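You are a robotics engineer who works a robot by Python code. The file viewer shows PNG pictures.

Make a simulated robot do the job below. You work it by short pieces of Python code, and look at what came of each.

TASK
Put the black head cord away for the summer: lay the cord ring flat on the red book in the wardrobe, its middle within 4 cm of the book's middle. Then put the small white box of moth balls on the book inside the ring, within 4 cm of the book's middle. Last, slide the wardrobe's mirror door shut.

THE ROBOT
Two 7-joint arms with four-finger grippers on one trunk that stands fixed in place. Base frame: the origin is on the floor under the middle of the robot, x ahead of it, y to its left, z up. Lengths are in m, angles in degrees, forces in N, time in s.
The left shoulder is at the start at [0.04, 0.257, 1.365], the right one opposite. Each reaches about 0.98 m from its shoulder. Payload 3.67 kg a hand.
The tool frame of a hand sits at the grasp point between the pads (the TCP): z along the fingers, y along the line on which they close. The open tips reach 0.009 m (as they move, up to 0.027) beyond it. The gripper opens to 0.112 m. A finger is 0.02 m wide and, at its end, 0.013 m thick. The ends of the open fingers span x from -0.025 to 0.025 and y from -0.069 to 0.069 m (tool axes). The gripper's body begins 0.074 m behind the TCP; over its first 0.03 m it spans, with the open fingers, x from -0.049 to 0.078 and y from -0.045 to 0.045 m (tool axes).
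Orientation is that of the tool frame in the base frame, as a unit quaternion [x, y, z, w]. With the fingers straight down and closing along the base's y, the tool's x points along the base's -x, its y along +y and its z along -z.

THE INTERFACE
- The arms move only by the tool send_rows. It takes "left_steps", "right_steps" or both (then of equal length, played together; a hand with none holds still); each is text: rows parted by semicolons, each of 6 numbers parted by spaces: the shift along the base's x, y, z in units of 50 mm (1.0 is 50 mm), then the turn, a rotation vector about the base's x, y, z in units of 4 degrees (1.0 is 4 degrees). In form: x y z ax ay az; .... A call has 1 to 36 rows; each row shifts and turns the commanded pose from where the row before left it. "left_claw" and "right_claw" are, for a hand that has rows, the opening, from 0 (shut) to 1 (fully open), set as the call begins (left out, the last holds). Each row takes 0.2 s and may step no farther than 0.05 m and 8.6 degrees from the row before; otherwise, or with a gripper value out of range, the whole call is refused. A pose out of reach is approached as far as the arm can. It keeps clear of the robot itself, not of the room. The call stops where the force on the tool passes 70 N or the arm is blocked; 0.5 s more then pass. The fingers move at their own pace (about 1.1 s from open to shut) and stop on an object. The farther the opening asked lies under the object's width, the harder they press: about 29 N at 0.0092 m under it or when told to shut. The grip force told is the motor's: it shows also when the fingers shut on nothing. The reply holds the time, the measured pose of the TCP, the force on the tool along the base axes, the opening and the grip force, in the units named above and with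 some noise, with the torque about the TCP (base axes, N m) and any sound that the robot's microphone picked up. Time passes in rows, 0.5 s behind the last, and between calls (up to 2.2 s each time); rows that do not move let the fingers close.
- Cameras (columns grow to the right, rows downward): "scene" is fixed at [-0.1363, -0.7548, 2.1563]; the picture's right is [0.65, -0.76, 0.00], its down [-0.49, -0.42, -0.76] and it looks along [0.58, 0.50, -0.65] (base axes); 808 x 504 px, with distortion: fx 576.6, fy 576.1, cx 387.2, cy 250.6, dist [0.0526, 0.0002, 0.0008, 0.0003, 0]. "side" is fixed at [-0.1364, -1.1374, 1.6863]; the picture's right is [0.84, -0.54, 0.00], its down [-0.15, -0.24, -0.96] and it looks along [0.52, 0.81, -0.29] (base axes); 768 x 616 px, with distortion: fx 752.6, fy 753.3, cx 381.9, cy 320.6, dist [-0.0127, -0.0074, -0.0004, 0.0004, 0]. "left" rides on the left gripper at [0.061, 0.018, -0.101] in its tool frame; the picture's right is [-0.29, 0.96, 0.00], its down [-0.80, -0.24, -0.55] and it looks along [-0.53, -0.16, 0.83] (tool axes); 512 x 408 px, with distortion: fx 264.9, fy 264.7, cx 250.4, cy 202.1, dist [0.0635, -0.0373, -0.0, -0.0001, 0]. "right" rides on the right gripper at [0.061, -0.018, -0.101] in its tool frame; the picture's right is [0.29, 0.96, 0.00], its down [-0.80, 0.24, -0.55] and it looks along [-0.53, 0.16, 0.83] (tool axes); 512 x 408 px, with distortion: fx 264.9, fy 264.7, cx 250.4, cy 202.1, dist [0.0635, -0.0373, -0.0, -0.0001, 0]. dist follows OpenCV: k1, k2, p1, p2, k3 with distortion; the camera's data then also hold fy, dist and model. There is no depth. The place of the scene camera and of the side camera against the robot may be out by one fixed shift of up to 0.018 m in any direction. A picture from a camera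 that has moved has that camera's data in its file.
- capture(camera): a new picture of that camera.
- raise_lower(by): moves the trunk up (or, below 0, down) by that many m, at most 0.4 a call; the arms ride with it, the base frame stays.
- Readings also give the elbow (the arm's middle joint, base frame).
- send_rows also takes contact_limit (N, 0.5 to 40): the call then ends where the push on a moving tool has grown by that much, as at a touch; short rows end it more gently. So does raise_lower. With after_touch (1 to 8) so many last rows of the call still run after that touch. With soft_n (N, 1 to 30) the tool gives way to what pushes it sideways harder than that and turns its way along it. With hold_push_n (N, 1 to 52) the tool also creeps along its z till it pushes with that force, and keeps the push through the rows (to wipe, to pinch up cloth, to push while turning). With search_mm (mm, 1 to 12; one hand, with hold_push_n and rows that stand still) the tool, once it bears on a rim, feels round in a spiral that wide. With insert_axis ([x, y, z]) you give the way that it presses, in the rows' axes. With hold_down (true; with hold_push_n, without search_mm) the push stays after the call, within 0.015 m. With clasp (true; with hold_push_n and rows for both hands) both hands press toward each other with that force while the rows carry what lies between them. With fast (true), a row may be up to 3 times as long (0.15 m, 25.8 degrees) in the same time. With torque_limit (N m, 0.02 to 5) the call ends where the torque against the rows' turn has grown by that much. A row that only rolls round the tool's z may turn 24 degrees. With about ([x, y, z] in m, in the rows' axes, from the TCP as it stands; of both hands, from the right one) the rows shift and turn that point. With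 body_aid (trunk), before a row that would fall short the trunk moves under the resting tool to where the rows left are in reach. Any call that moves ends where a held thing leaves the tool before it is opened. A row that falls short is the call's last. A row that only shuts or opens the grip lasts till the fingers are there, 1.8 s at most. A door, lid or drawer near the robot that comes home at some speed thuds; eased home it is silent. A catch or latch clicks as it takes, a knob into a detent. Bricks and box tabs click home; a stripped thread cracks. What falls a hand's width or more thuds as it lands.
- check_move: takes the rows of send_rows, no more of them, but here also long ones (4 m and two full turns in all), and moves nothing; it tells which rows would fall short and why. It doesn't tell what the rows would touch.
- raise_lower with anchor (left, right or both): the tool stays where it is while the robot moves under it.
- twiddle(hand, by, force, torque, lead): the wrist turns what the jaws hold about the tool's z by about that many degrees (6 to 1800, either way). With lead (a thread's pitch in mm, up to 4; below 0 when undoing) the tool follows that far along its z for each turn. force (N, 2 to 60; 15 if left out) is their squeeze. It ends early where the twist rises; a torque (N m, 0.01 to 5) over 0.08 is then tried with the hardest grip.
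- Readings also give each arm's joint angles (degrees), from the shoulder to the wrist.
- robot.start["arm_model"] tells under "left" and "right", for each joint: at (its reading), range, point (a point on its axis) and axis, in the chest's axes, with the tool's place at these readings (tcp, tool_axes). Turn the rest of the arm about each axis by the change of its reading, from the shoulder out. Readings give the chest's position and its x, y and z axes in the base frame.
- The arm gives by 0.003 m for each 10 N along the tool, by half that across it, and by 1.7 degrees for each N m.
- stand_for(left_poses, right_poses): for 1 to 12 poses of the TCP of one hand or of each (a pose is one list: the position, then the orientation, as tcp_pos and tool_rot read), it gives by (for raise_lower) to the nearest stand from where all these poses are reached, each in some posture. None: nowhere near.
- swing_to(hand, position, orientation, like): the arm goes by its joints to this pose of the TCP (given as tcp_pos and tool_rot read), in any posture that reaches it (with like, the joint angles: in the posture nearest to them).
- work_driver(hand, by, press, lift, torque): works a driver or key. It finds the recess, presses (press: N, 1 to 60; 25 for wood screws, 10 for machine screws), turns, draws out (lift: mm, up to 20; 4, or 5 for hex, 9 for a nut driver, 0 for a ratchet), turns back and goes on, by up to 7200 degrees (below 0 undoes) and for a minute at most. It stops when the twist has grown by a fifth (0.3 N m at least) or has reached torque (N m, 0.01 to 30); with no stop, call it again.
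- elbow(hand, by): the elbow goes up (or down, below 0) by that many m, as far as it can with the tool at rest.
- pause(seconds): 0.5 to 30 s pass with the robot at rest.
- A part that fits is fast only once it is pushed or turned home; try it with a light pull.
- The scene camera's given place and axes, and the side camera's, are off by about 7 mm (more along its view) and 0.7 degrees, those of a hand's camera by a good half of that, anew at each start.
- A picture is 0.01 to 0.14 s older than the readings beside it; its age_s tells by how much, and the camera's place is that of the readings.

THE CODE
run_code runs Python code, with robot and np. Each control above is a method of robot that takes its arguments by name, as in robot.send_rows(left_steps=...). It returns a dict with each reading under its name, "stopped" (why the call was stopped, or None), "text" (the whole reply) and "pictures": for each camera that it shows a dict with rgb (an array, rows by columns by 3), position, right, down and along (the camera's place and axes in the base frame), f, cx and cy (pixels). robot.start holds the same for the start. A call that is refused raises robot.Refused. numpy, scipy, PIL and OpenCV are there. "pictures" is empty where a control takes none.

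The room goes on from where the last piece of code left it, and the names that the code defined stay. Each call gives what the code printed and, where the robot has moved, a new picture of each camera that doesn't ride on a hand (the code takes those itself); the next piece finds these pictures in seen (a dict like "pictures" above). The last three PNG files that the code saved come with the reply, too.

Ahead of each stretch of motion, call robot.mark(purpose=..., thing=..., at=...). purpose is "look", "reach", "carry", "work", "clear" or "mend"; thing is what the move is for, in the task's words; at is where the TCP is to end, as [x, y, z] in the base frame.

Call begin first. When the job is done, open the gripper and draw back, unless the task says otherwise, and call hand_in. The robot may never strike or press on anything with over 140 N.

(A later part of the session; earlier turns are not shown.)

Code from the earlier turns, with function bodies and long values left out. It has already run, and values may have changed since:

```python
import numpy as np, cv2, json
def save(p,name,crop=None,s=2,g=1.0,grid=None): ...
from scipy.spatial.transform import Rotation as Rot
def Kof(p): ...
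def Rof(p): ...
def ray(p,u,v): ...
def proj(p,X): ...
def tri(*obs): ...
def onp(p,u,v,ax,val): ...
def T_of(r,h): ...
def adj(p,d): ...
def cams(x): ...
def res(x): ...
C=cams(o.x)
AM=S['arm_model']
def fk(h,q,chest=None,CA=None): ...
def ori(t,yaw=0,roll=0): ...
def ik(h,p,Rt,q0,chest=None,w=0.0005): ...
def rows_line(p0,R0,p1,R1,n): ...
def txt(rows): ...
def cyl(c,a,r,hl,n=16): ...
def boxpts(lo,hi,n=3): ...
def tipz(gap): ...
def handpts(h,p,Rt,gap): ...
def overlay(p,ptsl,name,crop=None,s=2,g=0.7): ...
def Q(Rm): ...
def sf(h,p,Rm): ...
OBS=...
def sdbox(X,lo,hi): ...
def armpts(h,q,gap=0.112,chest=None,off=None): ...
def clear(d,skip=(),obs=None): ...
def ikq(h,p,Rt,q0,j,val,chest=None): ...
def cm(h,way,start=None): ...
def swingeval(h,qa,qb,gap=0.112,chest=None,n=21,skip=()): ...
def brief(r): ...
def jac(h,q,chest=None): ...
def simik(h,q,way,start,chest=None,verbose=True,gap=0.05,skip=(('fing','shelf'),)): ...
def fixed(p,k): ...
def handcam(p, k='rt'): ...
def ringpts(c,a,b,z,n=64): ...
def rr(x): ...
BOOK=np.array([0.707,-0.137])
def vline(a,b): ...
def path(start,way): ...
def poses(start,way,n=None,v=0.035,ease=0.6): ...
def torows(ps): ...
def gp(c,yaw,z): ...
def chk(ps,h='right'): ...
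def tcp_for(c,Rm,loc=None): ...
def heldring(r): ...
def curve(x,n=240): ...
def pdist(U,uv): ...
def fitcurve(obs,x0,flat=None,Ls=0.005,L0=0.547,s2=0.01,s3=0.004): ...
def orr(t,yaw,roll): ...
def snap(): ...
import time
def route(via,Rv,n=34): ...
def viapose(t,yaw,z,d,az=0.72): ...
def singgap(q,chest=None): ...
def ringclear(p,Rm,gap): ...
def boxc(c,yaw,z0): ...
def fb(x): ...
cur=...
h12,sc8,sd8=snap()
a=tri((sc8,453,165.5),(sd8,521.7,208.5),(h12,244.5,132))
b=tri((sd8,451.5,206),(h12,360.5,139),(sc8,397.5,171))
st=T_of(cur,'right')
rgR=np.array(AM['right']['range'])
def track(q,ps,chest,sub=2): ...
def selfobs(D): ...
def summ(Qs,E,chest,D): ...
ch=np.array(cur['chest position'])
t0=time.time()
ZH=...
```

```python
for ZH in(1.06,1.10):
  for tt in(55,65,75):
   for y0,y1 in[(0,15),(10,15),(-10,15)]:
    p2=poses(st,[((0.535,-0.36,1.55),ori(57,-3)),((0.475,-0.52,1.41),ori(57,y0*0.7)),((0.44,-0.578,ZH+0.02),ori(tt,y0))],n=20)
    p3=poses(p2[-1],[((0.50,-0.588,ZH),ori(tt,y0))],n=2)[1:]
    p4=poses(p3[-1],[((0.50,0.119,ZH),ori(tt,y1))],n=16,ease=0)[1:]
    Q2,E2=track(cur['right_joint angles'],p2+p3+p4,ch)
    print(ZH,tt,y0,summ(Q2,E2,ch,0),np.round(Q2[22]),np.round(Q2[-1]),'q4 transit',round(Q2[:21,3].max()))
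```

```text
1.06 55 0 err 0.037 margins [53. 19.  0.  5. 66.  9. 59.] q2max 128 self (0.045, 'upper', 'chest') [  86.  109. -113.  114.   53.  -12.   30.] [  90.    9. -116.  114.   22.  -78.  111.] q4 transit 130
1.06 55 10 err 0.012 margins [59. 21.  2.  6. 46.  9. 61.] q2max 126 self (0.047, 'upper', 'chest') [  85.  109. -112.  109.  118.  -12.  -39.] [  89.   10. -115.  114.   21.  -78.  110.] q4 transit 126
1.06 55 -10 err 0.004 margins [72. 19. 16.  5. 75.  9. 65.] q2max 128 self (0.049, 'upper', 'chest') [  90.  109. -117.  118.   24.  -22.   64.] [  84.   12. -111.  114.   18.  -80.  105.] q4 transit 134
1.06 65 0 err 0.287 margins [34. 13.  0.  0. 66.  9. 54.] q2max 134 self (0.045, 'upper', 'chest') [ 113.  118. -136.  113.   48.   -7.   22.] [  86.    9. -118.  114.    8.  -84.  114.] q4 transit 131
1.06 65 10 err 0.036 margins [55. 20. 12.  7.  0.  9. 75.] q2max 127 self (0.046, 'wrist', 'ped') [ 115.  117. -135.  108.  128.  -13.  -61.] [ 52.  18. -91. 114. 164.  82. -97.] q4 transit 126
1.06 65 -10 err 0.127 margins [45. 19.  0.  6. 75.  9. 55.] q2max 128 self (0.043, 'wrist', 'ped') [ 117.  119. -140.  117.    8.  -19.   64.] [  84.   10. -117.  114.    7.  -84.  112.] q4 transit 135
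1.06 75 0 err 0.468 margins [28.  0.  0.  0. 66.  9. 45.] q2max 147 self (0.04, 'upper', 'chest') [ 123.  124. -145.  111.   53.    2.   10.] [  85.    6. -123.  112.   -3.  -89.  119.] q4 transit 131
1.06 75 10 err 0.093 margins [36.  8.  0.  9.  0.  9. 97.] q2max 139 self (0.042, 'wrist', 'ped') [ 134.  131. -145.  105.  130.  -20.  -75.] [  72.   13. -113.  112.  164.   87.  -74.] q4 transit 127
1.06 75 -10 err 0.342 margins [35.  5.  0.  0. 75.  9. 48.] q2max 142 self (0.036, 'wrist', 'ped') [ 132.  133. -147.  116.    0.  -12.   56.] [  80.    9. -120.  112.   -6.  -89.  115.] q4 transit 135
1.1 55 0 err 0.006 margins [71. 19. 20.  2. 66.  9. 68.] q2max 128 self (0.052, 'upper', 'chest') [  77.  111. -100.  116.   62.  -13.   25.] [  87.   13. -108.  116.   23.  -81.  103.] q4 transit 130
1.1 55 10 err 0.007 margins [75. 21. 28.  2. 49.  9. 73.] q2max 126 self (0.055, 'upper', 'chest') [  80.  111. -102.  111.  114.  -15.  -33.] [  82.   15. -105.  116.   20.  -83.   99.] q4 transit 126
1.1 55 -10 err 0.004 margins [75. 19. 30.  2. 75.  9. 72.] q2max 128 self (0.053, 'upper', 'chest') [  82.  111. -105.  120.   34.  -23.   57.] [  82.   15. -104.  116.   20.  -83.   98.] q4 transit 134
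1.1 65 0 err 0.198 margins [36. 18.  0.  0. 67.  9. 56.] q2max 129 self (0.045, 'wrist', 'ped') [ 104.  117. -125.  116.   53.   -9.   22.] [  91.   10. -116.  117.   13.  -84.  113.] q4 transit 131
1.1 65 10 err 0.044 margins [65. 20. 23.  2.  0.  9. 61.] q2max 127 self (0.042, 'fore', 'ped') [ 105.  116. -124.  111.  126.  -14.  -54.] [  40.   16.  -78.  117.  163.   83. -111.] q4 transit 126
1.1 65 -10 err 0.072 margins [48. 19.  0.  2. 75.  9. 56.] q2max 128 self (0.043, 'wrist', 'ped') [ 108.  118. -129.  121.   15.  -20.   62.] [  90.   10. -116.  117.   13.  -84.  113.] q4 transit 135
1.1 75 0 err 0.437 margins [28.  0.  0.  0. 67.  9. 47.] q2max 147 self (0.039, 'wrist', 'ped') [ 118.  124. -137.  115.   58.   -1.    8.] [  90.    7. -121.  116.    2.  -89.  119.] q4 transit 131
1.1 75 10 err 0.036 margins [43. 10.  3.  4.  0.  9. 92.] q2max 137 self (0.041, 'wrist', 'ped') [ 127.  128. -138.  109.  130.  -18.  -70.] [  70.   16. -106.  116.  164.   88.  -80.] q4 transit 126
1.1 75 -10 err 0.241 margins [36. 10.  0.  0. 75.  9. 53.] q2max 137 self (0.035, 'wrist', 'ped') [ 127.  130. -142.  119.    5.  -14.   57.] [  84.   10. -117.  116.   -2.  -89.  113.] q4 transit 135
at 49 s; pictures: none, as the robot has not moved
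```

```python
off0=np.array([0.005,-0.002,0.002])
for mid,tm in[((0.53,-0.40,1.53),80),((0.50,-0.48,1.40),75)]:
  p1=poses(st,[((0.56,-0.28,1.555),ori(66,-3)),(mid,ori(tm,0))],n=9)
  Q1,E1=track(cur['right_joint angles'],p1,ch);print('mid',mid,np.round(Q1[-1]),fk('right',Q1[-1],ch)[2][3],E1)
  for v in(55,40,25):
    qm,e=ikq('right',np.array(mid)-off0,ori(tm,0),[30,40,10,130,50,-80,20],1,v,ch);print(' elbow',v,np.round(qm),round(e,4),fk('right',qm,ch)[2][3])
    for ZH,tt,y0 in[(1.08,88,0),(1.12,88,0),(1.08,72,0)]:
        p2=poses(p1[-1],[((0.465,-0.53,1.30),ori(0.5*(tm+tt),0)),((0.43,-0.58,ZH+0.01),ori(tt,y0))],n=12)
        p3=poses(p2[-1],[((0.505,-0.588,ZH),ori(tt,y0))],n=2)[1:]
        p4=poses(p3[-1],[((0.505,0.119,ZH),ori(tt,15))],n=16,ease=0)[1:]
        Q2,E2=track(qm,p2+p3+p4,ch)
        print('   ',ZH,tt,summ(Q2,E2,ch,0),np.round(Q2[14]),np.round(Q2[-1]))
```

```text
mid (0.53, -0.4, 1.53) [ 66. 103. -33. 133.  64. -47.  51.] [-0.0047 -0.6008  1.4159] 0.0025643019146608576
 elbow 55 [ 33.  55.  17. 133.  49. -83.  26.] 0.0 [ 0.1727 -0.548   1.2198]
    1.08 88 err 0.088 margins [30.  0. 92.  5. 75. 32. 98.] q2max 55 self (-0.16, 'fore', 'ped') [ -9.   3.  49. 108.  83. -48. -69.] [-35. -23. -30. 110.  27.  -3. -69.]
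    1.12 88 err 0.108 margins [ 29.   0.  92.   5.  78.  32. 108.] q2max 55 self (-0.159, 'fore', 'ped') [ -9.   5.  49. 112.  80. -49. -61.] [-37. -23. -34. 115.   4.  -7. -50.]
    1.08 72 err 0.062 margins [ 33.   0.  93.   6.  95.  32. 124.] q2max 55 self (-0.156, 'fore', 'ped') [-11.  10.  46. 113.  63. -56. -45.] [-29. -23. -37. 114. -42. -29.   2.]
 elbow 40 [ 40.  40.  17. 133.  41. -93.  16.] 0.0 [ 0.2333 -0.4877  1.1828]
    1.08 88 err 0.088 margins [30.  0. 88.  5. 81. 22. 98.] q2max 40 self (-0.16, 'fore', 'ped') [ -3.  -2.  54. 108.  78. -56. -70.] [-35. -23. -30. 110.  27.  -3. -69.]
    1.12 88 err 0.108 margins [ 29.   0.  87.   5.  83.  22. 106.] q2max 40 self (-0.159, 'fore', 'ped') [ -2.  -0.  53. 112.  75. -56. -63.] [-37. -23. -34. 115.   4.  -7. -50.]
    1.08 72 err 0.062 margins [ 33.   0.  90.   6.  99.  22. 121.] q2max 40 self (-0.156, 'fore', 'ped') [ -4.   4.  50. 113.  59. -63. -50.] [-29. -23. -37. 114. -42. -29.   2.]
 elbow 25 [  45.   25.   18.  133.   31. -101.    5.] 0.0 [ 0.2863 -0.4125  1.1665]
    1.08 88 err 0.088 margins [30.  0. 81.  5. 87. 14. 96.] q2max 25 self (-0.16, 'fore', 'ped') [  6.  -7.  61. 108.  71. -64. -73.] [-35. -23. -30. 110.  27.  -3. -69.]
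    1.12 88 err 0.108 margins [ 29.   0.  81.   5.  89.  14. 103.] q2max 25 self (-0.159, 'fore', 'ped') [  7.  -6.  60. 112.  69. -65. -67.] [-37. -23. -34. 115.   4.  -7. -50.]
    1.08 72 err 0.062 margins [ 33.   0.  85.   6. 104.  14. 116.] q2max 25 self (-0.156, 'fore', 'ped') [  5.  -3.  56. 113.  53. -71. -56.] [-29. -23. -37. 114. -42. -29.   2.]
mid (0.5, -0.48, 1.4) [ 68. 123. -59. 137.  61. -22.  48.] [-0.1102 -0.5635  1.4439] 0.004451356187894915
 elbow 55 [-23.  55.  56. 137.  61. -60.  18.] 0.0 [-0.0109 -0.5578  1.1926]
    1.08 88 err 0.085 margins [ 28.   0.  91.   6.  60.  55. 100.] q2max 55 self (-0.16, 'fore', 'ped') [-23.  18.  39. 108.  99. -31. -69.] [-35. -23. -31. 110.  22.  -3. -64.]
    1.12 88 err 0.104 margins [ 28.   0.  91.   6.  64.  55. 109.] q2max 55 self (-0.159, 'fore', 'ped') [-25.  22.  40. 112.  94. -29. -59.] [-37. -23. -34. 115.  -0.  -7. -46.]
    1.08 72 err 0.059 margins [ 27.   0.  89.   6.  84.  55. 132.] q2max 55 self (-0.156, 'fore', 'ped') [-29.  29.  38. 113.  72. -35. -33.] [-28. -23. -37. 114. -42. -30.   3.]
 elbow 40 [  2.  40.  42. 137.  54. -77.   7.] 0.0 [ 0.0759 -0.4973  1.1116]
    1.08 88 err 0.088 margins [30.  0. 93.  6. 74. 38. 98.] q2max 40 self (-0.16, 'fore', 'ped') [-10.   4.  48. 108.  84. -47. -68.] [-35. -23. -30. 110.  27.  -3. -69.]
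    1.12 88 err 0.108 margins [ 29.   0.  92.   6.  77.  38. 108.] q2max 40 self (-0.159, 'fore', 'ped') [-11.   7.  48. 112.  81. -47. -61.] [-37. -23. -34. 115.   4.  -7. -50.]
    1.08 72 err 0.062 margins [ 33.   0.  93.   6.  93.  38. 125.] q2max 40 self (-0.156, 'fore', 'ped') [-13.  12.  45. 113.  64. -53. -44.] [-29. -23. -37. 114. -42. -29.   2.]
 elbow 25 [ 18.  25.  39. 137.  45. -90.  -5.] 0.0 [ 0.159  -0.4217  1.0778]
    1.08 88 err 0.088 margins [30.  0. 85.  6. 83. 25. 97.] q2max 25 self (-0.16, 'fore', 'ped') [  1.  -5.  57. 108.  75. -60. -71.] [-35. -23. -30. 110.  27.  -3. -69.]
    1.12 88 err 0.108 margins [ 29.   0.  85.   6.  86.  25. 105.] q2max 25 self (-0.159, 'fore', 'ped') [  2.  -3.  56. 112.  72. -61. -65.] [-37. -23. -34. 115.   4.  -7. -50.]
    1.08 72 err 0.062 margins [ 33.   0.  88.   6. 101.  25. 119.] q2max 25 self (-0.156, 'fore', 'ped') [ -1.   1.  52. 113.  57. -66. -52.] [-29. -23. -37. 114. -42. -29.   2.]
at 49 s; pictures: none, as the robot has not moved
```

```python
def doorplan(ZH,tt,y0,y1,start=None):
    p2=poses(start or st,[((0.535,-0.36,1.55),ori(57,-8)),((0.47,-0.52,1.41),ori(0.5*(57+tt),y0)),((0.445,-0.572,ZH+0.035),ori(tt,y0))],n=20)
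    p3=poses(p2[-1],[((0.50,-0.588,ZH),ori(tt,y0))],n=2)[1:]
    p4=poses(p3[-1],[((0.50,0.119,ZH),ori(tt,y1))],n=16,ease=0)[1:]
    return p2,p3,p4
for ZH,tt,y0,y1 in[(1.11,52,-12,20),(1.09,50,-12,25),(1.09,50,-5,25),(1.07,48,-10,25)]:
    p2,p3,p4=doorplan(ZH,tt,y0,y1)
    for v in(None,28,44):
        qa=np.array(cur['right_joint angles']) if v is None else ikq('right',st[0]-off0,st[1],cur['right_joint angles'],1,v,ch)[0]
        Q2,E2=track(qa,p2+p3+p4,ch)
        print(ZH,tt,y0,y1,v,summ(Q2,E2,ch,0),np.round(Q2[22]),np.round(Q2[-1]))
p2,p3,p4=doorplan(1.09,50,-10,25)
Q2,E2=track(cur['right_joint angles'],p2+p3+p4,ch)
for (p,Rm),q in zip(p2+p3+p4,Q2): print(p,np.round(q),fk('right',q,ch)[2][3],clear(armpts('right',q,0.0,ch,off0),['chest','ped','h1'])[0])
```

```text
1.11 52 -12 20 None err 0.003 margins [75. 21. 46.  1. 80.  9. 84.] q2max 126 self (0.059, 'upper', 'chest') [ 73. 110. -95. 121.  39. -27.  57.] [ 76.  19. -96. 118.  21. -80.  87.]
1.11 52 -12 20 28 err 0.004 margins [ 52.  10.  99.   1. 105.   1. 125.] q2max 63 self (-0.074, 'fore', 'ped') [ -9.  20.  40. 121.  36. -74. -11.] [  1. -13. -44. 118. -26. -77.  15.]
1.11 52 -12 20 44 err 0.001 margins [54. 22. 14.  1. 87. 22. 67.] q2max 125 self (0.051, 'upper', 'chest') [ 104.  114. -118.  121.   45.  -34.   42.] [  96.   14. -112.  118.   30.  -73.  103.]
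1.09 50 -12 25 None err 0.003 margins [75. 22. 47.  3. 79.  9. 88.] q2max 125 self (0.062, 'upper', 'chest') [ 71. 108. -95. 120.  39. -27.  57.] [ 74.  21. -97. 117.  21. -75.  82.]
1.09 50 -12 25 28 err 0.004 margins [ 51.  11.  99.   3. 104.   1. 125.] q2max 64 self (-0.068, 'fore', 'ped') [-10.  20.  39. 120.  35. -73. -11.] [  1. -12. -42. 117. -19. -76.  10.]
1.09 50 -12 25 44 err 0.001 margins [54. 23. 14.  3. 87. 22. 71.] q2max 124 self (0.053, 'upper', 'chest') [ 103.  112. -120.  120.   45.  -34.   42.] [  94.   15. -113.  117.   29.  -67.   99.]
1.09 50 -5 25 None err 0.004 margins [75. 21. 42.  3. 72.  8. 87.] q2max 126 self (0.062, 'upper', 'chest') [ 71. 109. -95. 117.  53. -20.  39.] [ 77.  21. -99. 117.  23. -74.  84.]
1.09 50 -5 25 28 err 0.004 margins [ 52.   8.  97.   3. 102.   1. 125.] q2max 63 self (-0.077, 'fore', 'ped') [ -7.  19.  42. 118.  41. -76. -21.] [ -2. -15. -41. 117. -21. -75.   7.]
1.09 50 -5 25 44 err 0.001 margins [54. 22.  9.  3. 81. 22. 70.] q2max 125 self (0.053, 'upper', 'chest') [ 103.  113. -119.  118.   58.  -29.   25.] [  96.   15. -114.  117.   30.  -66.  101.]
1.07 48 -10 25 None err 0.003 margins [75. 22. 46.  5. 76.  9. 89.] q2max 125 self (0.062, 'upper', 'chest') [ 70. 107. -96. 117.  43. -25.  53.] [ 73.  21. -97. 116.  22. -74.  81.]
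1.07 48 -10 25 28 err 0.004 margins [ 51.  10.  99.   5. 103.   1. 125.] q2max 64 self (-0.074, 'fore', 'ped') [ -9.  20.  39. 118.  36. -73. -14.] [ -1. -13. -41. 116. -20. -75.   8.]
1.07 48 -10 25 44 err 0.001 margins [54. 24. 12.  5. 85. 22. 71.] q2max 123 self (0.052, 'upper', 'chest') [ 102.  111. -121.  118.   48.  -32.   39.] [  93.   15. -114.  116.   30.  -66.   99.]
[ 0.6096 -0.161   1.5568] [  95.   36.  -51.  109.   47. -106.   55.] [ 0.3378 -0.4405  1.4116] (0.056, 'fing', 'book')
[ 0.6029 -0.1793  1.5567] [  94.   38.  -49.  110.   48. -106.   54.] [ 0.3297 -0.4535  1.4084] (0.056, 'fing', 'book')
[ 0.5942 -0.2032  1.5565] [  93.   42.  -47.  112.   50. -106.   53.] [ 0.3176 -0.4708  1.4036] (0.056, 'fing', 'book')
[ 0.5837 -0.2317  1.556 ] [  92.   46.  -45.  114.   52. -106.   52.] [ 0.3016 -0.4908  1.3979] (0.055, 'fing', 'book')
[ 0.5717 -0.2637  1.5551] [  91.   51.  -42.  116.   55. -106.   50.] [ 0.2812 -0.5121  1.3917] (0.062, 'fing', 'book')
[ 0.5588 -0.2981  1.5537] [  89.   56.  -39.  118.   58. -105.   48.] [ 0.2564 -0.5337  1.3855] (0.083, 'fing', 'shelf')
[ 0.5452 -0.3337  1.5518] [  86.   61.  -36.  119.   62. -103.   46.] [ 0.2272 -0.5543  1.3801] (0.087, 'fing', 'shelf')
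[ 0.5312 -0.3696  1.5487] [  84.   68.  -33.  119.   66. -101.   43.] [ 0.1931 -0.573   1.3762] (0.092, 'fing', 'shelf')
[ 0.5159 -0.4084  1.5336] [ 78.  77. -29. 121.  71. -95.  41.] [ 0.1394 -0.5935  1.374 ] (0.092, 'fing', 'shelf')
[ 0.5    -0.448   1.5052] [ 71.  92. -28. 124.  79. -83.  39.] [ 0.053  -0.6063  1.3918] (0.071, 'fing', 'rdoor')
[ 0.4855 -0.4836  1.4687] [ 70. 107. -35. 126.  85. -69.  37.] [-0.0274 -0.5965  1.4195] (0.042, 'fing', 'rdoor')
[ 0.4742 -0.5106  1.4297] [ 71. 115. -44. 128.  87. -60.  34.] [-0.0714 -0.5829  1.429 ] (0.036, 'fing', 'rdoor')
[ 0.4671 -0.5262  1.3934] [ 71. 119. -50. 130.  86. -54.  32.] [-0.0943 -0.5734  1.4327] (0.04, 'fing', 'rdoor')
[ 0.4613 -0.5386  1.3559] [ 71. 122. -57. 131.  85. -48.  31.] [-0.1095 -0.5659  1.4355] (0.044, 'fing', 'rdoor')
[ 0.4562 -0.5491  1.317 ] [ 70. 124. -63. 132.  82. -43.  31.] [-0.1187 -0.5606  1.4382] (0.048, 'fing', 'fdoor')
[ 0.4521 -0.5576  1.278 ] [ 69. 125. -68. 133.  77. -38.  32.] [-0.122  -0.5583  1.4404] (0.04, 'fing', 'fdoor')
[ 0.449  -0.5639  1.24  ] [ 68. 125. -74. 133.  72. -33.  34.] [-0.1203 -0.5592  1.4407] (0.035, 'fing', 'fdoor')
[ 0.4469 -0.5682  1.2044] [ 67. 124. -79. 132.  65. -30.  38.] [-0.1152 -0.5625  1.4376] (0.031, 'fing', 'fdoor')
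[ 0.4457 -0.5706  1.1725] [ 68. 123. -84. 131.  58. -28.  42.] [-0.1088 -0.5672  1.431 ] (0.03, 'fing', 'fdoor')
[ 0.4451 -0.5717  1.1456] [ 69. 121. -88. 130.  52. -26.  46.] [-0.1025 -0.5718  1.4225] (0.029, 'fing', 'fdoor')
[ 0.445 -0.572  1.125] [ 70. 120. -92. 129.  47. -25.  49.] [-0.0973 -0.5754  1.4145] (0.029, 'fing', 'fdoor')
[ 0.4725 -0.58    1.1075] [ 71. 114. -94. 124.  44. -25.  51.] [-0.0679 -0.5883  1.4004] (0.017, 'fing', 'fdoor')
[ 0.5   -0.588  1.09 ] [ 72. 109. -96. 119.  43. -25.  52.] [-0.038  -0.5977  1.3883] (0.005, 'fing', 'rdoor')
[ 0.5    -0.5438  1.09  ] [ 73. 108. -97. 124.  37. -28.  57.] [-0.0346 -0.5987  1.3838] (0.005, 'fing', 'rdoor')
[ 0.5    -0.4996  1.09  ] [ 75. 106. -99. 128.  33. -31.  61.] [-0.0265 -0.6007  1.3791] (0.022, 'fing', 'rdoor')
[ 0.5    -0.4554  1.09  ] [  76.  104. -100.  132.   29.  -35.   65.] [-0.0131 -0.6032  1.3739] (0.066, 'fing', 'lower')
[ 0.5    -0.4113  1.09  ] [  76.  101. -101.  135.   25.  -39.   68.] [ 0.006  -0.6057  1.3681] (0.066, 'fing', 'lower')
[ 0.5    -0.3671  1.09  ] [  76.   97. -101.  138.   23.  -43.   71.] [ 0.031  -0.6073  1.3615] (0.066, 'fing', 'lower')
[ 0.5    -0.3229  1.09  ] [  76.   91. -102.  139.   20.  -47.   74.] [ 0.0618 -0.6067  1.3538] (0.066, 'fing', 'lower')
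[ 0.5    -0.2787  1.09  ] [  76.   85. -102.  141.   19.  -52.   77.] [ 0.0975 -0.6024  1.345 ] (0.066, 'fing', 'lower')
[ 0.5    -0.2345  1.09  ] [  76.   79. -102.  141.   18.  -57.   79.] [ 0.1368 -0.593   1.3352] (0.065, 'fing', 'lower')
[ 0.5    -0.1903  1.09  ] [  76.   71. -101.  140.   17.  -61.   81.] [ 0.1775 -0.5777  1.3249] (0.065, 'fing', 'lower')
[ 0.5    -0.1461  1.09  ] [  76.   64. -101.  139.   17.  -65.   82.] [ 0.2174 -0.5562  1.3145] (0.065, 'fing', 'lower')
[ 0.5    -0.1019  1.09  ] [  76.   56. -100.  137.   18.  -68.   83.] [ 0.2546 -0.5292  1.3047] (0.065, 'fing', 'lower')
[ 0.5    -0.0577  1.09  ] [  75.   49. -100.  134.   18.  -71.   84.] [ 0.2875 -0.4977  1.2958] (0.064, 'fing', 'lower')
[ 0.5    -0.0136  1.09  ] [ 75.  41. -99. 131.  19. -73.  84.] [ 0.3154 -0.463   1.2881] (0.064, 'fing', 'lower')
[0.5    0.0306 1.09  ] [ 75.  34. -98. 127.  20. -74.  84.] [ 0.3381 -0.4262  1.2817] (0.064, 'fing', 'lower')
[0.5    0.0748 1.09  ] [ 75.  27. -98. 122.  21. -74.  84.] [ 0.3556 -0.3884  1.2767] (0.061, 'fing', 'side')
[0.5   0.119 1.09 ] [ 75.  21. -97. 117.  22. -74.  83.] [ 0.3682 -0.35    1.2728] (0.016, 'fing', 'side')
at 49 s; pictures: none, as the robot has not moved
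```

```python
p2=poses(st,[((0.535,-0.36,1.55),ori(57,-8)),((0.467,-0.515,1.41),ori(53.5,-10)),((0.44,-0.570,1.125),ori(50,-10))],n=21)
rows=torows(p2);print(np.abs(np.array(rows)).max(0),max(np.linalg.norm(r[:3]) for r in rows),chk(p2))
robot.mark(purpose='reach',thing="wardrobe's mirror door",at=[0.50,-0.588,1.09])
r=robot.send_rows(right_steps=txt(rows),right_claw=0.0);brief(r);cur=r
h13,sc9,sd9=snap()
save(h13,'a.png',None,2.4,0.55,20);save(sc9,'b.png',(420,340,620,504),5.5,0.55,10);save(sc9,'c.png',(340,100,520,240),6,0.6,10)
```

```text
[0.3173 0.7373 0.7418 0.0284 0.1849 0.1305] 1.0043164314471489 every row is in reach
Traceback (most recent call last):
  File "code59", line 5, in <module>
    r=robot.send_rows(right_steps=txt(rows),right_claw=0.0);brief(r);cur=r
Refused: row 10 steps farther than a row can; nothing moved
at 49 s; pictures: scene, side
```

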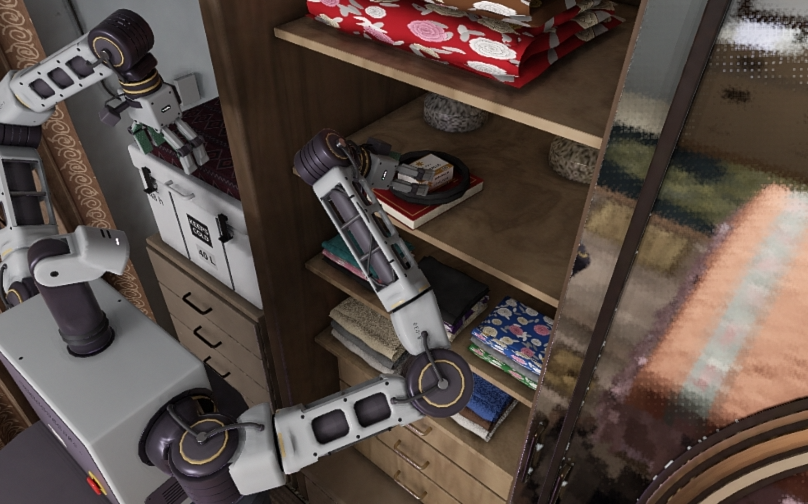

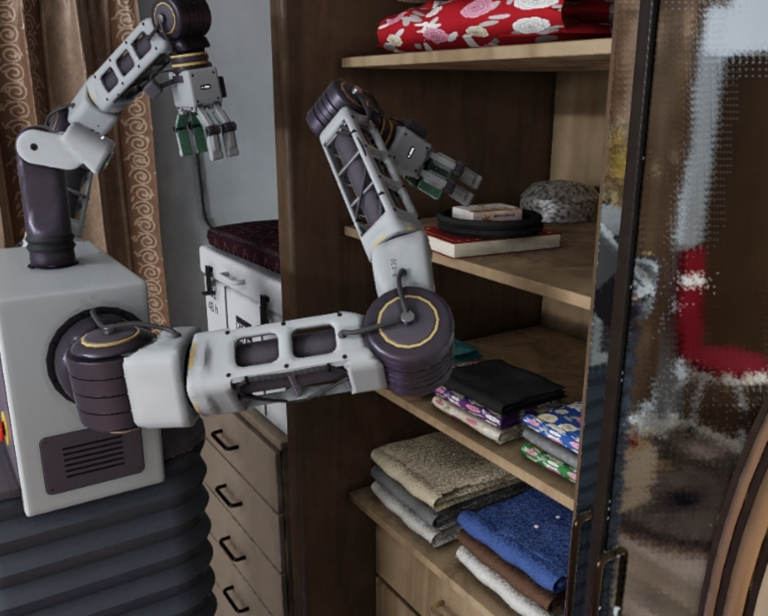

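```python
p2=poses(st,[((0.535,-0.36,1.55),ori(57,-8)),((0.467,-0.515,1.41),ori(53.5,-10)),((0.44,-0.570,1.125),ori(50,-10))],n=23)
rows=torows(p2);print(max(np.linalg.norm(r[:3]) for r in rows))
robot.mark(purpose='reach',thing="wardrobe's mirror door",at=[0.50,-0.588,1.09])
r=robot.send_rows(right_steps=txt(rows),right_claw=0.0);brief(r);cur=r
h13,sc9,sd9=snap()
save(h13,'a.png',None,2.4,0.55,20);save(sc9,'b.png',(420,340,620,504),5.5,0.55,10);save(sc9,'c.png',(340,100,520,240),6,0.6,10)
```

```text
0.9202540706403269
stopped: None t 54.9
right [0.4426, -0.5698, 1.1281] tilt 50.2 yaw -10.1 yz 0.001 F [-0.1, 0.1, -0.6] T [-0.01, 0.0, -0.06] gap 0.0 22.8 q [73.4, 120.0, -94.6, 130.1, 46.3, -26.6, 48.3]
left [0.3279, 0.1714, 1.6002] tilt 8.3 yaw 5.1 yz -0.000 F [0.7, 0.1, 0.1] T [0.04, 0.01, -0.01] gap 0.1119 0.1 q [154.4, 45.8, -94.4, 102.5, -41.7, 114.8, -108.9]
chest [0.0038, -0.0016, 1.3694]
  > right joints allow a turn about the tool's z of: [170.0, -360.0]
  > stops so far: 1
at 55 s; pictures: scene, side, a.png, b.png, c.png
```

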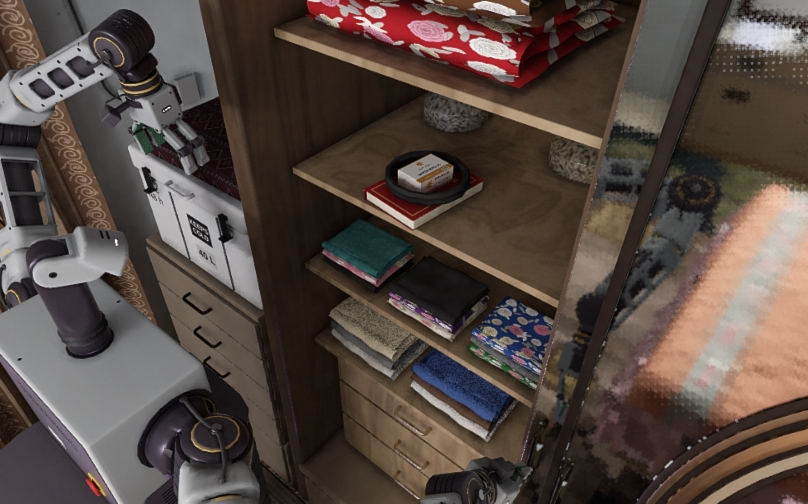

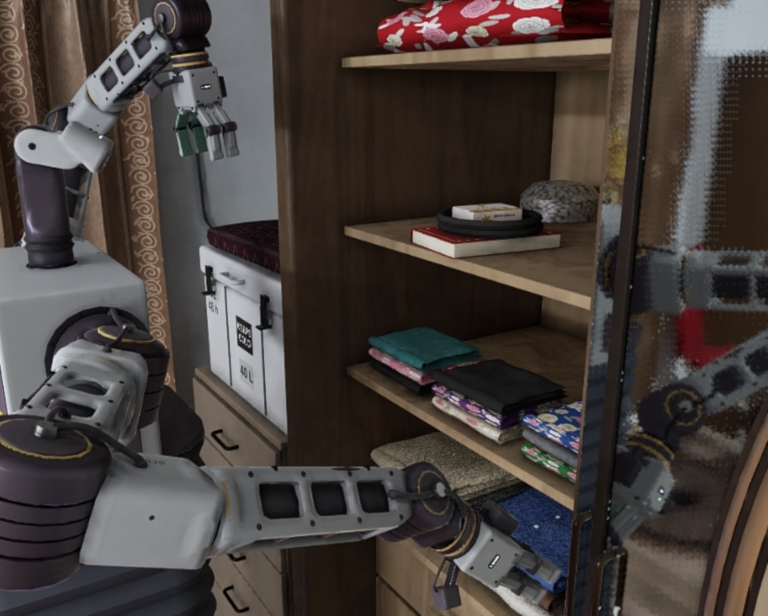

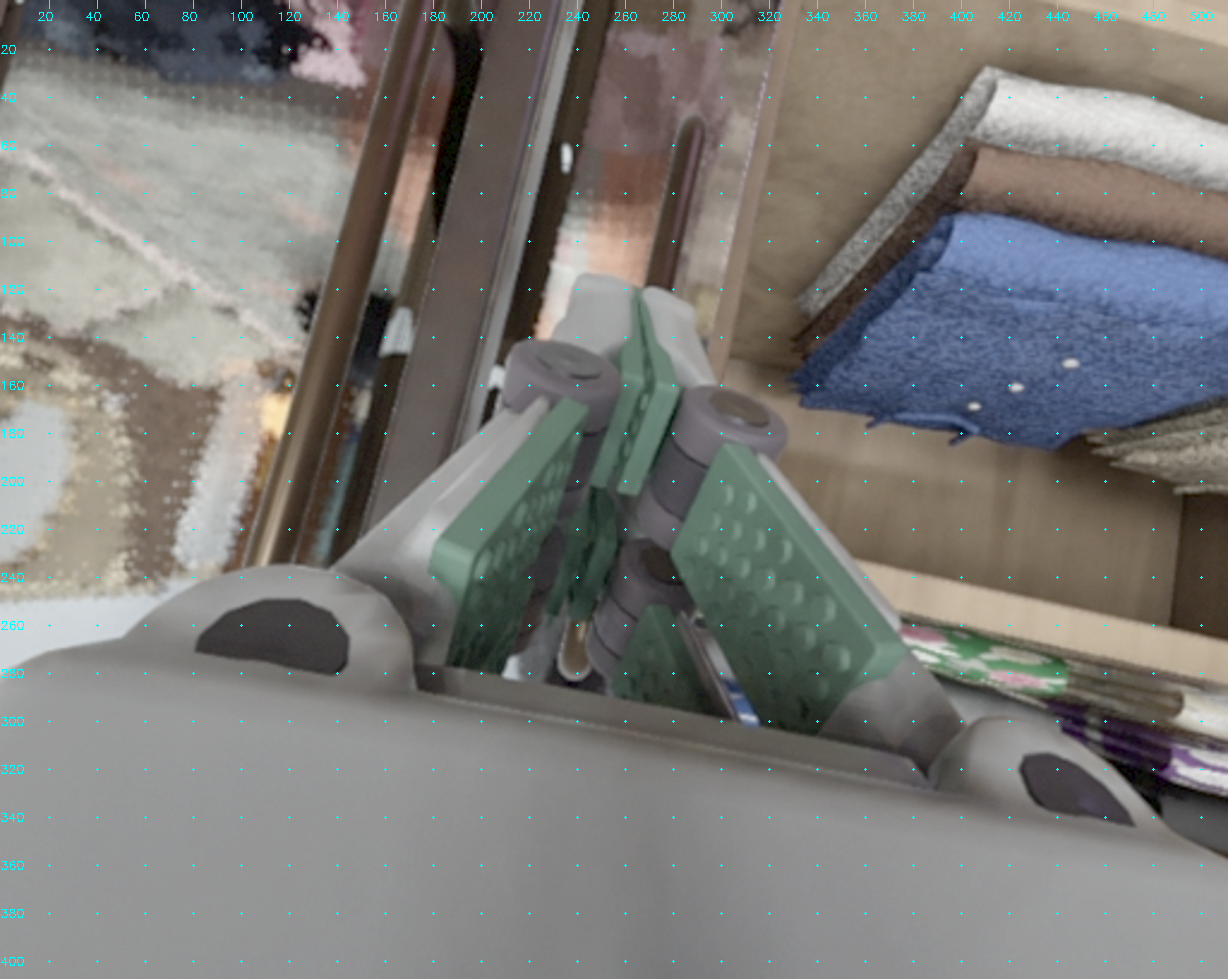

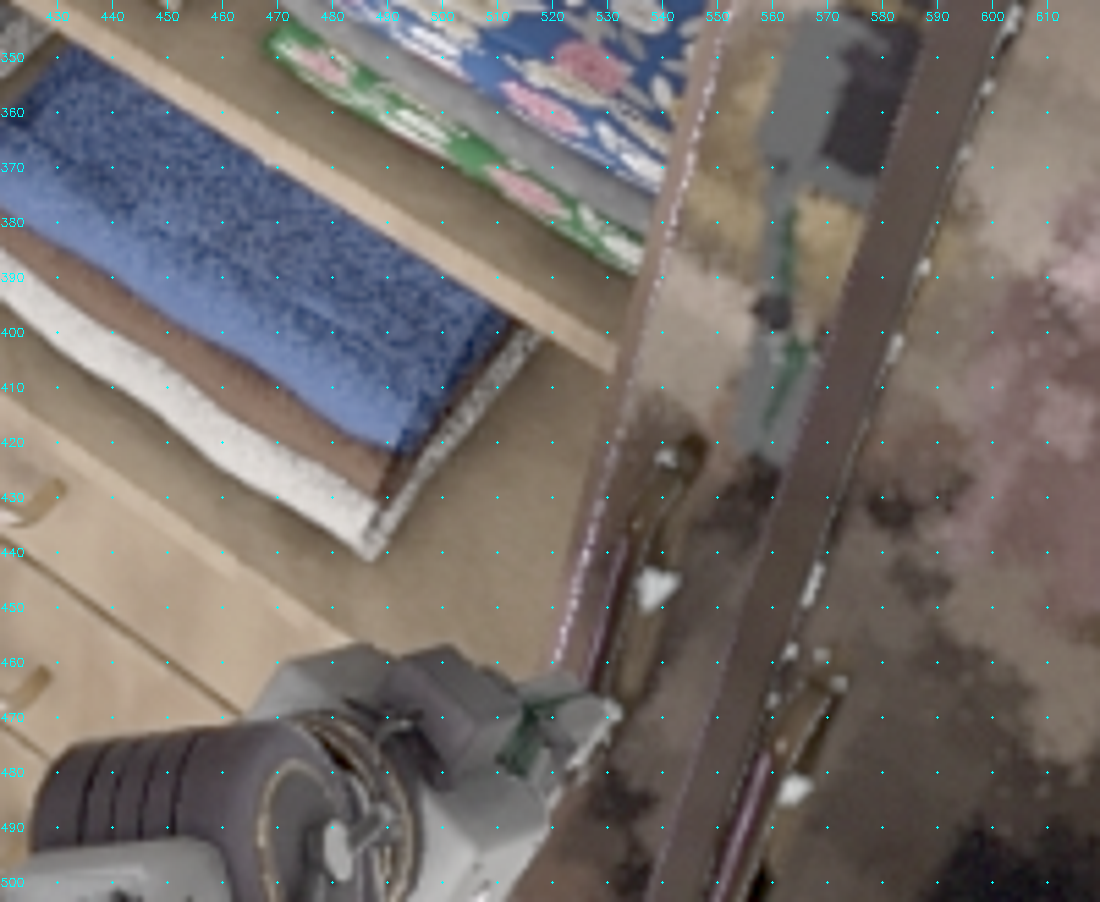

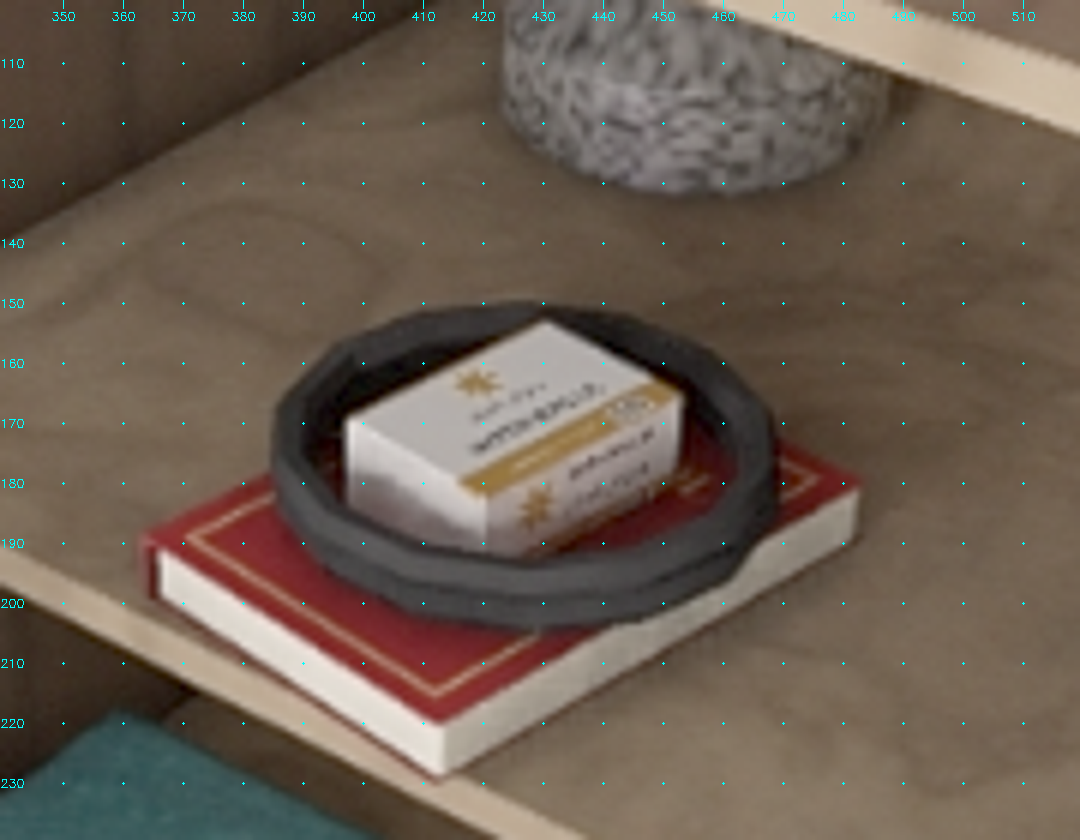

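```python
print('bar',tri((h13,288,52),(C['sc'],522.5,479),(C['rt'],177,69)),tri((h13,238.5,277),(C['sc'],535,434),(C['sd'],575.5,523),(C['rt'],155,82)))
print('bar v',vline((h13,275,115),(sd9,572,580)),vline((h13,281,85),(sd9,574,545)))
print('bar sides',[onp(h13,u,100,0,0.515) for u in(272.5,285)])
for uv in[(197,30),(226,30),(235,30),(250,30),(319,30),(329,30)]: print(uv,[onp(h13,*uv,0,x)[:2] for x in(0.495,0.515,0.545)])
print('front frame L',vline((h13,226,30),(sd9,598,440)),vline((h13,226,30),(sc9,586,350)),'R',vline((h13,197,30),(sd9,614,440)),vline((h13,197,30),(sc9,601,350)))
print('rear edge',vline((h13,319,30),(sd9,583,440)),vline((h13,329,30),(sd9,578,440)),vline((h13,319,30),(sc9,549,350)),vline((h13,329,30),(sc9,545,350)))
print('h2',vline((h13,150,100),(sd9,598,590)))
save(h13,'a.png',(140,0,360,160),6,0.55,10);save(sd9,'b.png',(520,420,680,616),6,0.5,10)
```

```text
bar (array([ 0.5175, -0.5629,  1.0032]), [array([2.6, 1.9]), array([-0.5,  1.4]), array([-0.9,  0.6])]) (array([ 0.5155, -0.5641,  1.177 ]), [array([1.5, 1. ]), array([0.2, 0.5]), array([ 0.9, -0. ]), array([ 0.2, -0.2])])
bar v [ 0.5159 -0.5646] [ 0.5134 -0.565 ]
bar sides [array([ 0.515 , -0.5689,  1.0439]), array([ 0.515 , -0.5597,  1.0419])]
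(197, 30) [array([ 0.495 , -0.6296]), array([ 0.515 , -0.6371]), array([ 0.545 , -0.6484])]
(226, 30) [array([ 0.495 , -0.6102]), array([ 0.515 , -0.6154]), array([ 0.545 , -0.6233])]
(235, 30) [array([ 0.495 , -0.6042]), array([ 0.515 , -0.6087]), array([ 0.545 , -0.6155])]
(250, 30) [array([ 0.495 , -0.5941]), array([ 0.515 , -0.5975]), array([ 0.545 , -0.6025])]
(319, 30) [array([ 0.495 , -0.5476]), array([ 0.515 , -0.5455]), array([ 0.545 , -0.5424])]
(329, 30) [array([ 0.495 , -0.5409]), array([ 0.515, -0.538]), array([ 0.545 , -0.5337])]
front frame L [ 0.4886 -0.6085] [ 0.4903 -0.609 ] R [ 0.4917 -0.6283] [ 0.4918 -0.6284]
rear edge [ 0.5384 -0.5431] [ 0.5388 -0.5346] [ 0.5286 -0.5441] [ 0.5374 -0.5348]
h2 [ 0.4763 -0.6393]
at 55 s; pictures: a.png, b.png
```

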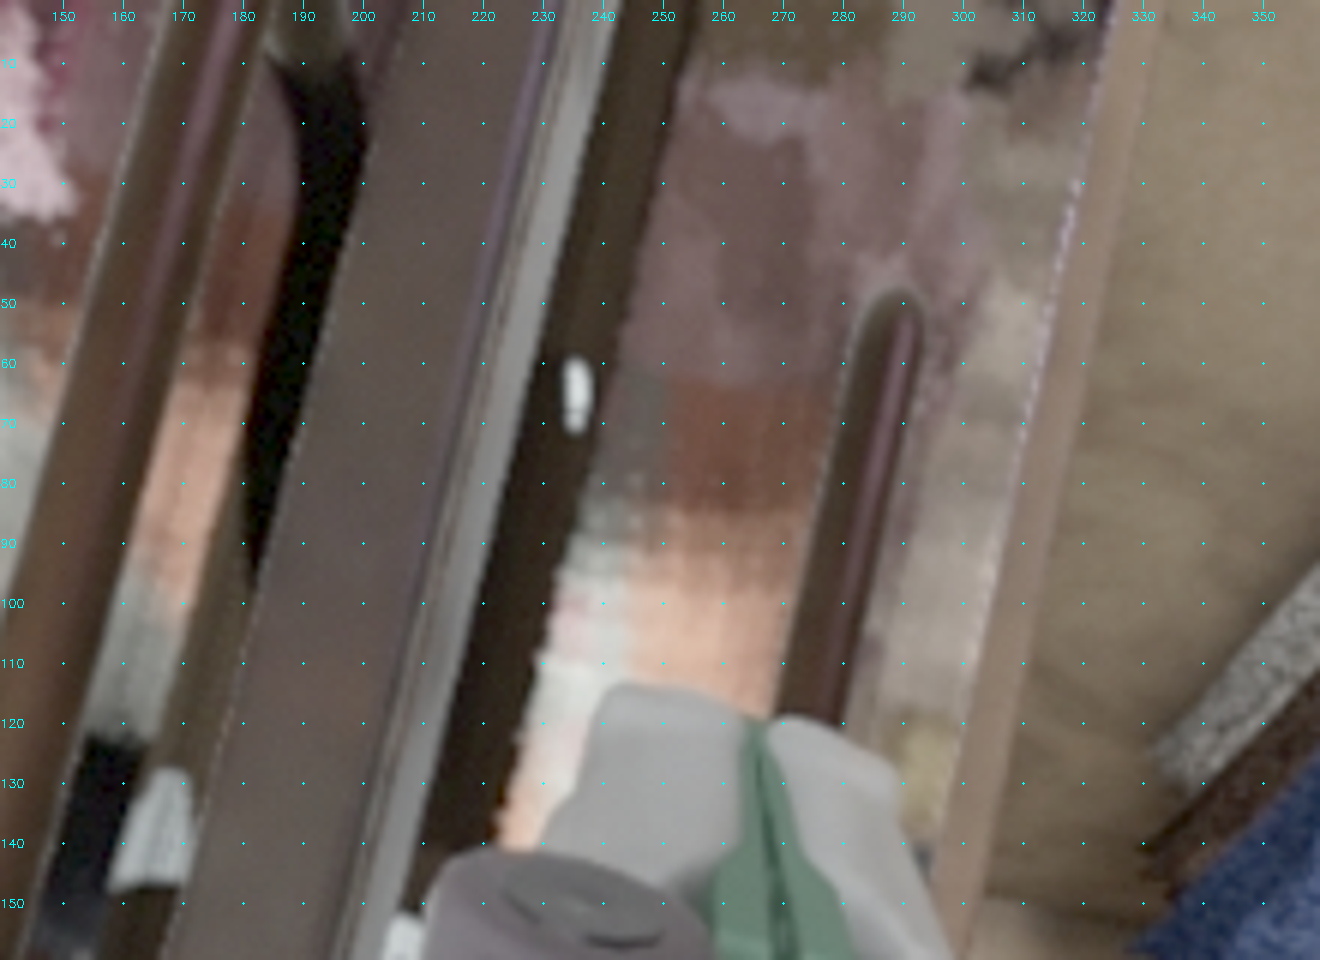

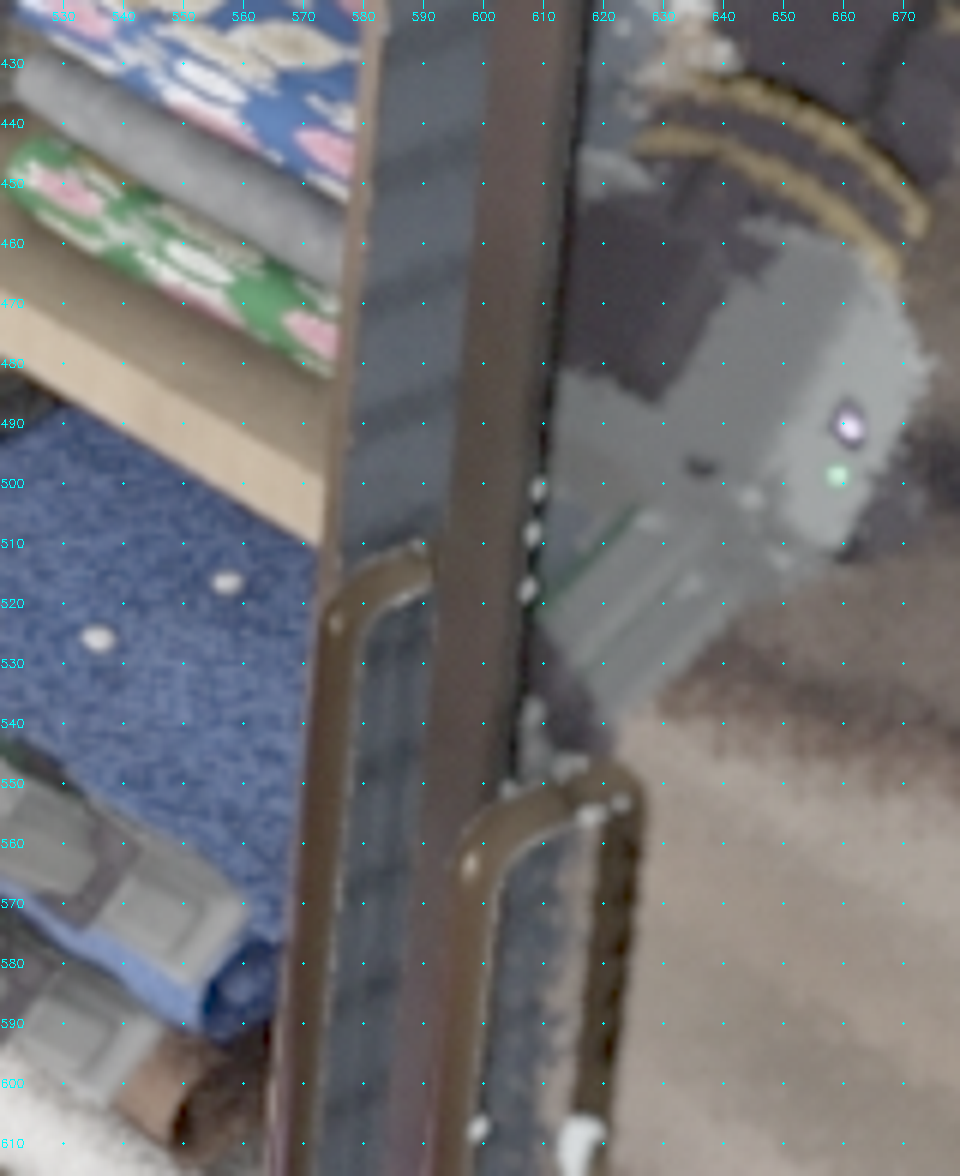

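```python
st=T_of(cur,'right');pc,Rc=st
def intool(u,v,x=0.025):
    o,d=ray(h13,u,v);o=Rc.T@(o-pc);d=Rc.T@d;return o+d*(x-o[0])/d[0]
for uv in[(240,114),(265,120),(288,127),(209,158),(328,180),(233,150),(308,168),(231,138),(297,160)]: print(uv,intool(*uv))
FP=np.vstack([boxpts([-.025,-.013,-.012],[.025,.013,.027],9),boxpts([-.026,-.019,-.03],[.026,.019,-.014],5),boxpts([-.025,-.024,-.05],[.025,.024,-.04],5),boxpts([-.03,-.034,-.075],[.03,.034,-.07],5)])
def doorclear(p,Rm,dy=0):
    X=p+FP@Rm.T
    return dict(bar=round(np.hypot(X[:,0]-0.515,X[:,1]+0.5645-dy).min()-0.005,4),fdoor=round(sdbox(X,[0.489,-1.5,0],[0.517,-0.609,2]).min(),4),mirror=round(0.539-X[:,0].max(),4),h2=round(np.hypot(X[:,0]-0.475,X[:,1]+0.639).min()-0.005,4),side=round(sdbox(X,[0.465,0.16,0],[1,0.18,2]).min(),4))
for yw in(-10,-15):
  for y in(-0.581,-0.583,-0.585):
    HIN=np.array([0.494,y,1.09]);ps=poses(st,[(HIN,ori(50,yw))],n=6)
    cs=[doorclear(*a) for a in ps];print(yw,y,{k:float(min(c[k] for c in cs)) for k in cs[0]})
for yw in(-15,0,15,25):
    for y in np.arange(-0.60,-0.56,0.0005):
        if doorclear(np.array([0.494,y,1.09]),ori(50,yw))['bar']<0.0003: print(yw,'touch at',round(y+0.5645,4),doorclear(np.array([0.494,y+0.696,1.09]),ori(50,yw),0.696));break
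```

```text
(240, 114) [ 0.025  -0.0108  0.0278]
(265, 120) [0.025  0.0019 0.0302]
(288, 127) [0.025  0.014  0.0299]
(209, 158) [ 0.025  -0.0189 -0.0271]
(328, 180) [ 0.025   0.0226 -0.02  ]
(233, 150) [ 0.025  -0.0119 -0.0163]
(308, 168) [ 0.025   0.0162 -0.0142]
(231, 138) [ 0.025  -0.0132 -0.0059]
(297, 160) [ 0.025   0.0127 -0.0095]
-10 -0.581 {'bar': 0.0013, 'fdoor': 0.0082, 'mirror': 0.0065, 'h2': 0.0319, 'side': 0.689}
-10 -0.583 {'bar': 0.0027, 'fdoor': 0.0062, 'mirror': 0.0065, 'h2': 0.0299, 'side': 0.689}
-10 -0.585 {'bar': 0.0041, 'fdoor': 0.0042, 'mirror': 0.0065, 'h2': 0.0279, 'side': 0.689}
-15 -0.581 {'bar': 0.0034, 'fdoor': 0.0081, 'mirror': 0.0061, 'h2': 0.0336, 'side': 0.6885}
-15 -0.583 {'bar': 0.0048, 'fdoor': 0.0061, 'mirror': 0.0061, 'h2': 0.0316, 'side': 0.689}
-15 -0.585 {'bar': 0.0059, 'fdoor': 0.0041, 'mirror': 0.0061, 'h2': 0.0296, 'side': 0.689}
-15 touch at -0.013 {'bar': np.float64(-0.0), 'fdoor': np.float64(0.7045), 'mirror': np.float64(0.0061), 'h2': np.float64(0.7289), 'side': np.float64(-0.001)}
0 touch at -0.018 {'bar': np.float64(0.0), 'fdoor': np.float64(0.6891), 'mirror': np.float64(0.0082), 'h2': np.float64(0.7137), 'side': np.float64(0.0136)}
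15 touch at -0.024 {'bar': np.float64(-0.0002), 'fdoor': np.float64(0.6665), 'mirror': np.float64(0.0061), 'h2': np.float64(0.6903), 'side': np.float64(0.0304)}
25 touch at -0.0295 {'bar': np.float64(0.0), 'fdoor': np.float64(0.6497), 'mirror': np.float64(0.0062), 'h2': np.float64(0.6737), 'side': np.float64(0.0307)}
at 55 s; pictures: none, as the robot has not moved
```

```python
HIN=np.array([0.494,-0.584,1.10]);RH=ori(50,-15)
ps=poses(st,[(HIN,RH)],n=4,ease=0.4)
sl=poses(ps[-1],[((0.494,0.080,1.09),ori(50,16))],n=28,ease=0.85)
fin=poses(sl[-1],[((0.494,0.125,1.09),ori(50,16))],n=3)
Q2,E2=track(cur['right_joint angles'],ps+sl[1:]+fin[1:],np.array(cur['chest position']));print(summ(Q2,E2,ch,0),np.round(Q2[-1]))
robot.mark(purpose='reach',thing="wardrobe's mirror door",at=[float(v) for v in HIN])
r=robot.send_rows(right_steps=txt(torows(ps)),contact_limit=5);brief(r);cur=r
print(doorclear(*T_of(cur,'right')))
h14,sc10,sd10=snap()
save(h14,'a.png',None,2.4,0.55,20);save(sd10,'b.png',(470,450,680,616),5.5,0.5,10)
```

```text
err 0.000 margins [ 90.  27.  42.   2. 118.  32.  80.] q2max 120 self (0.042, 'upper', 'chest') [ 76.  15. -99. 114.  22. -83.  91.]
stopped: None t 57.8
right [0.4948, -0.5829, 1.0982] tilt 50.0 yaw -14.6 yz -0.003 F [0.3, -0.2, 0.2] T [-0.01, -0.03, 0.02] gap 0.0 22.6 q [76.6, 108.9, -98.6, 122.2, 36.5, -31.7, 60.3]
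left [0.3283, 0.1713, 1.6001] tilt 8.3 yaw 5.1 yz -0.000 F [0.0, 0.1, -1.0] T [-0.02, -0.02, 0.01] gap 0.1119 0.0 q [154.4, 45.8, -94.4, 102.5, -41.7, 114.8, -108.8]
chest [0.0039, -0.0027, 1.3701]
  > right joints allow a turn about the tool's z of: [160.0, -350.0]
  > stops so far: 1
{'bar': np.float64(0.0047), 'fdoor': np.float64(0.0063), 'mirror': np.float64(0.0054), 'h2': np.float64(0.0317), 'side': np.float64(0.6915)}
at 58 s; pictures: scene, side, a.png, b.png
```

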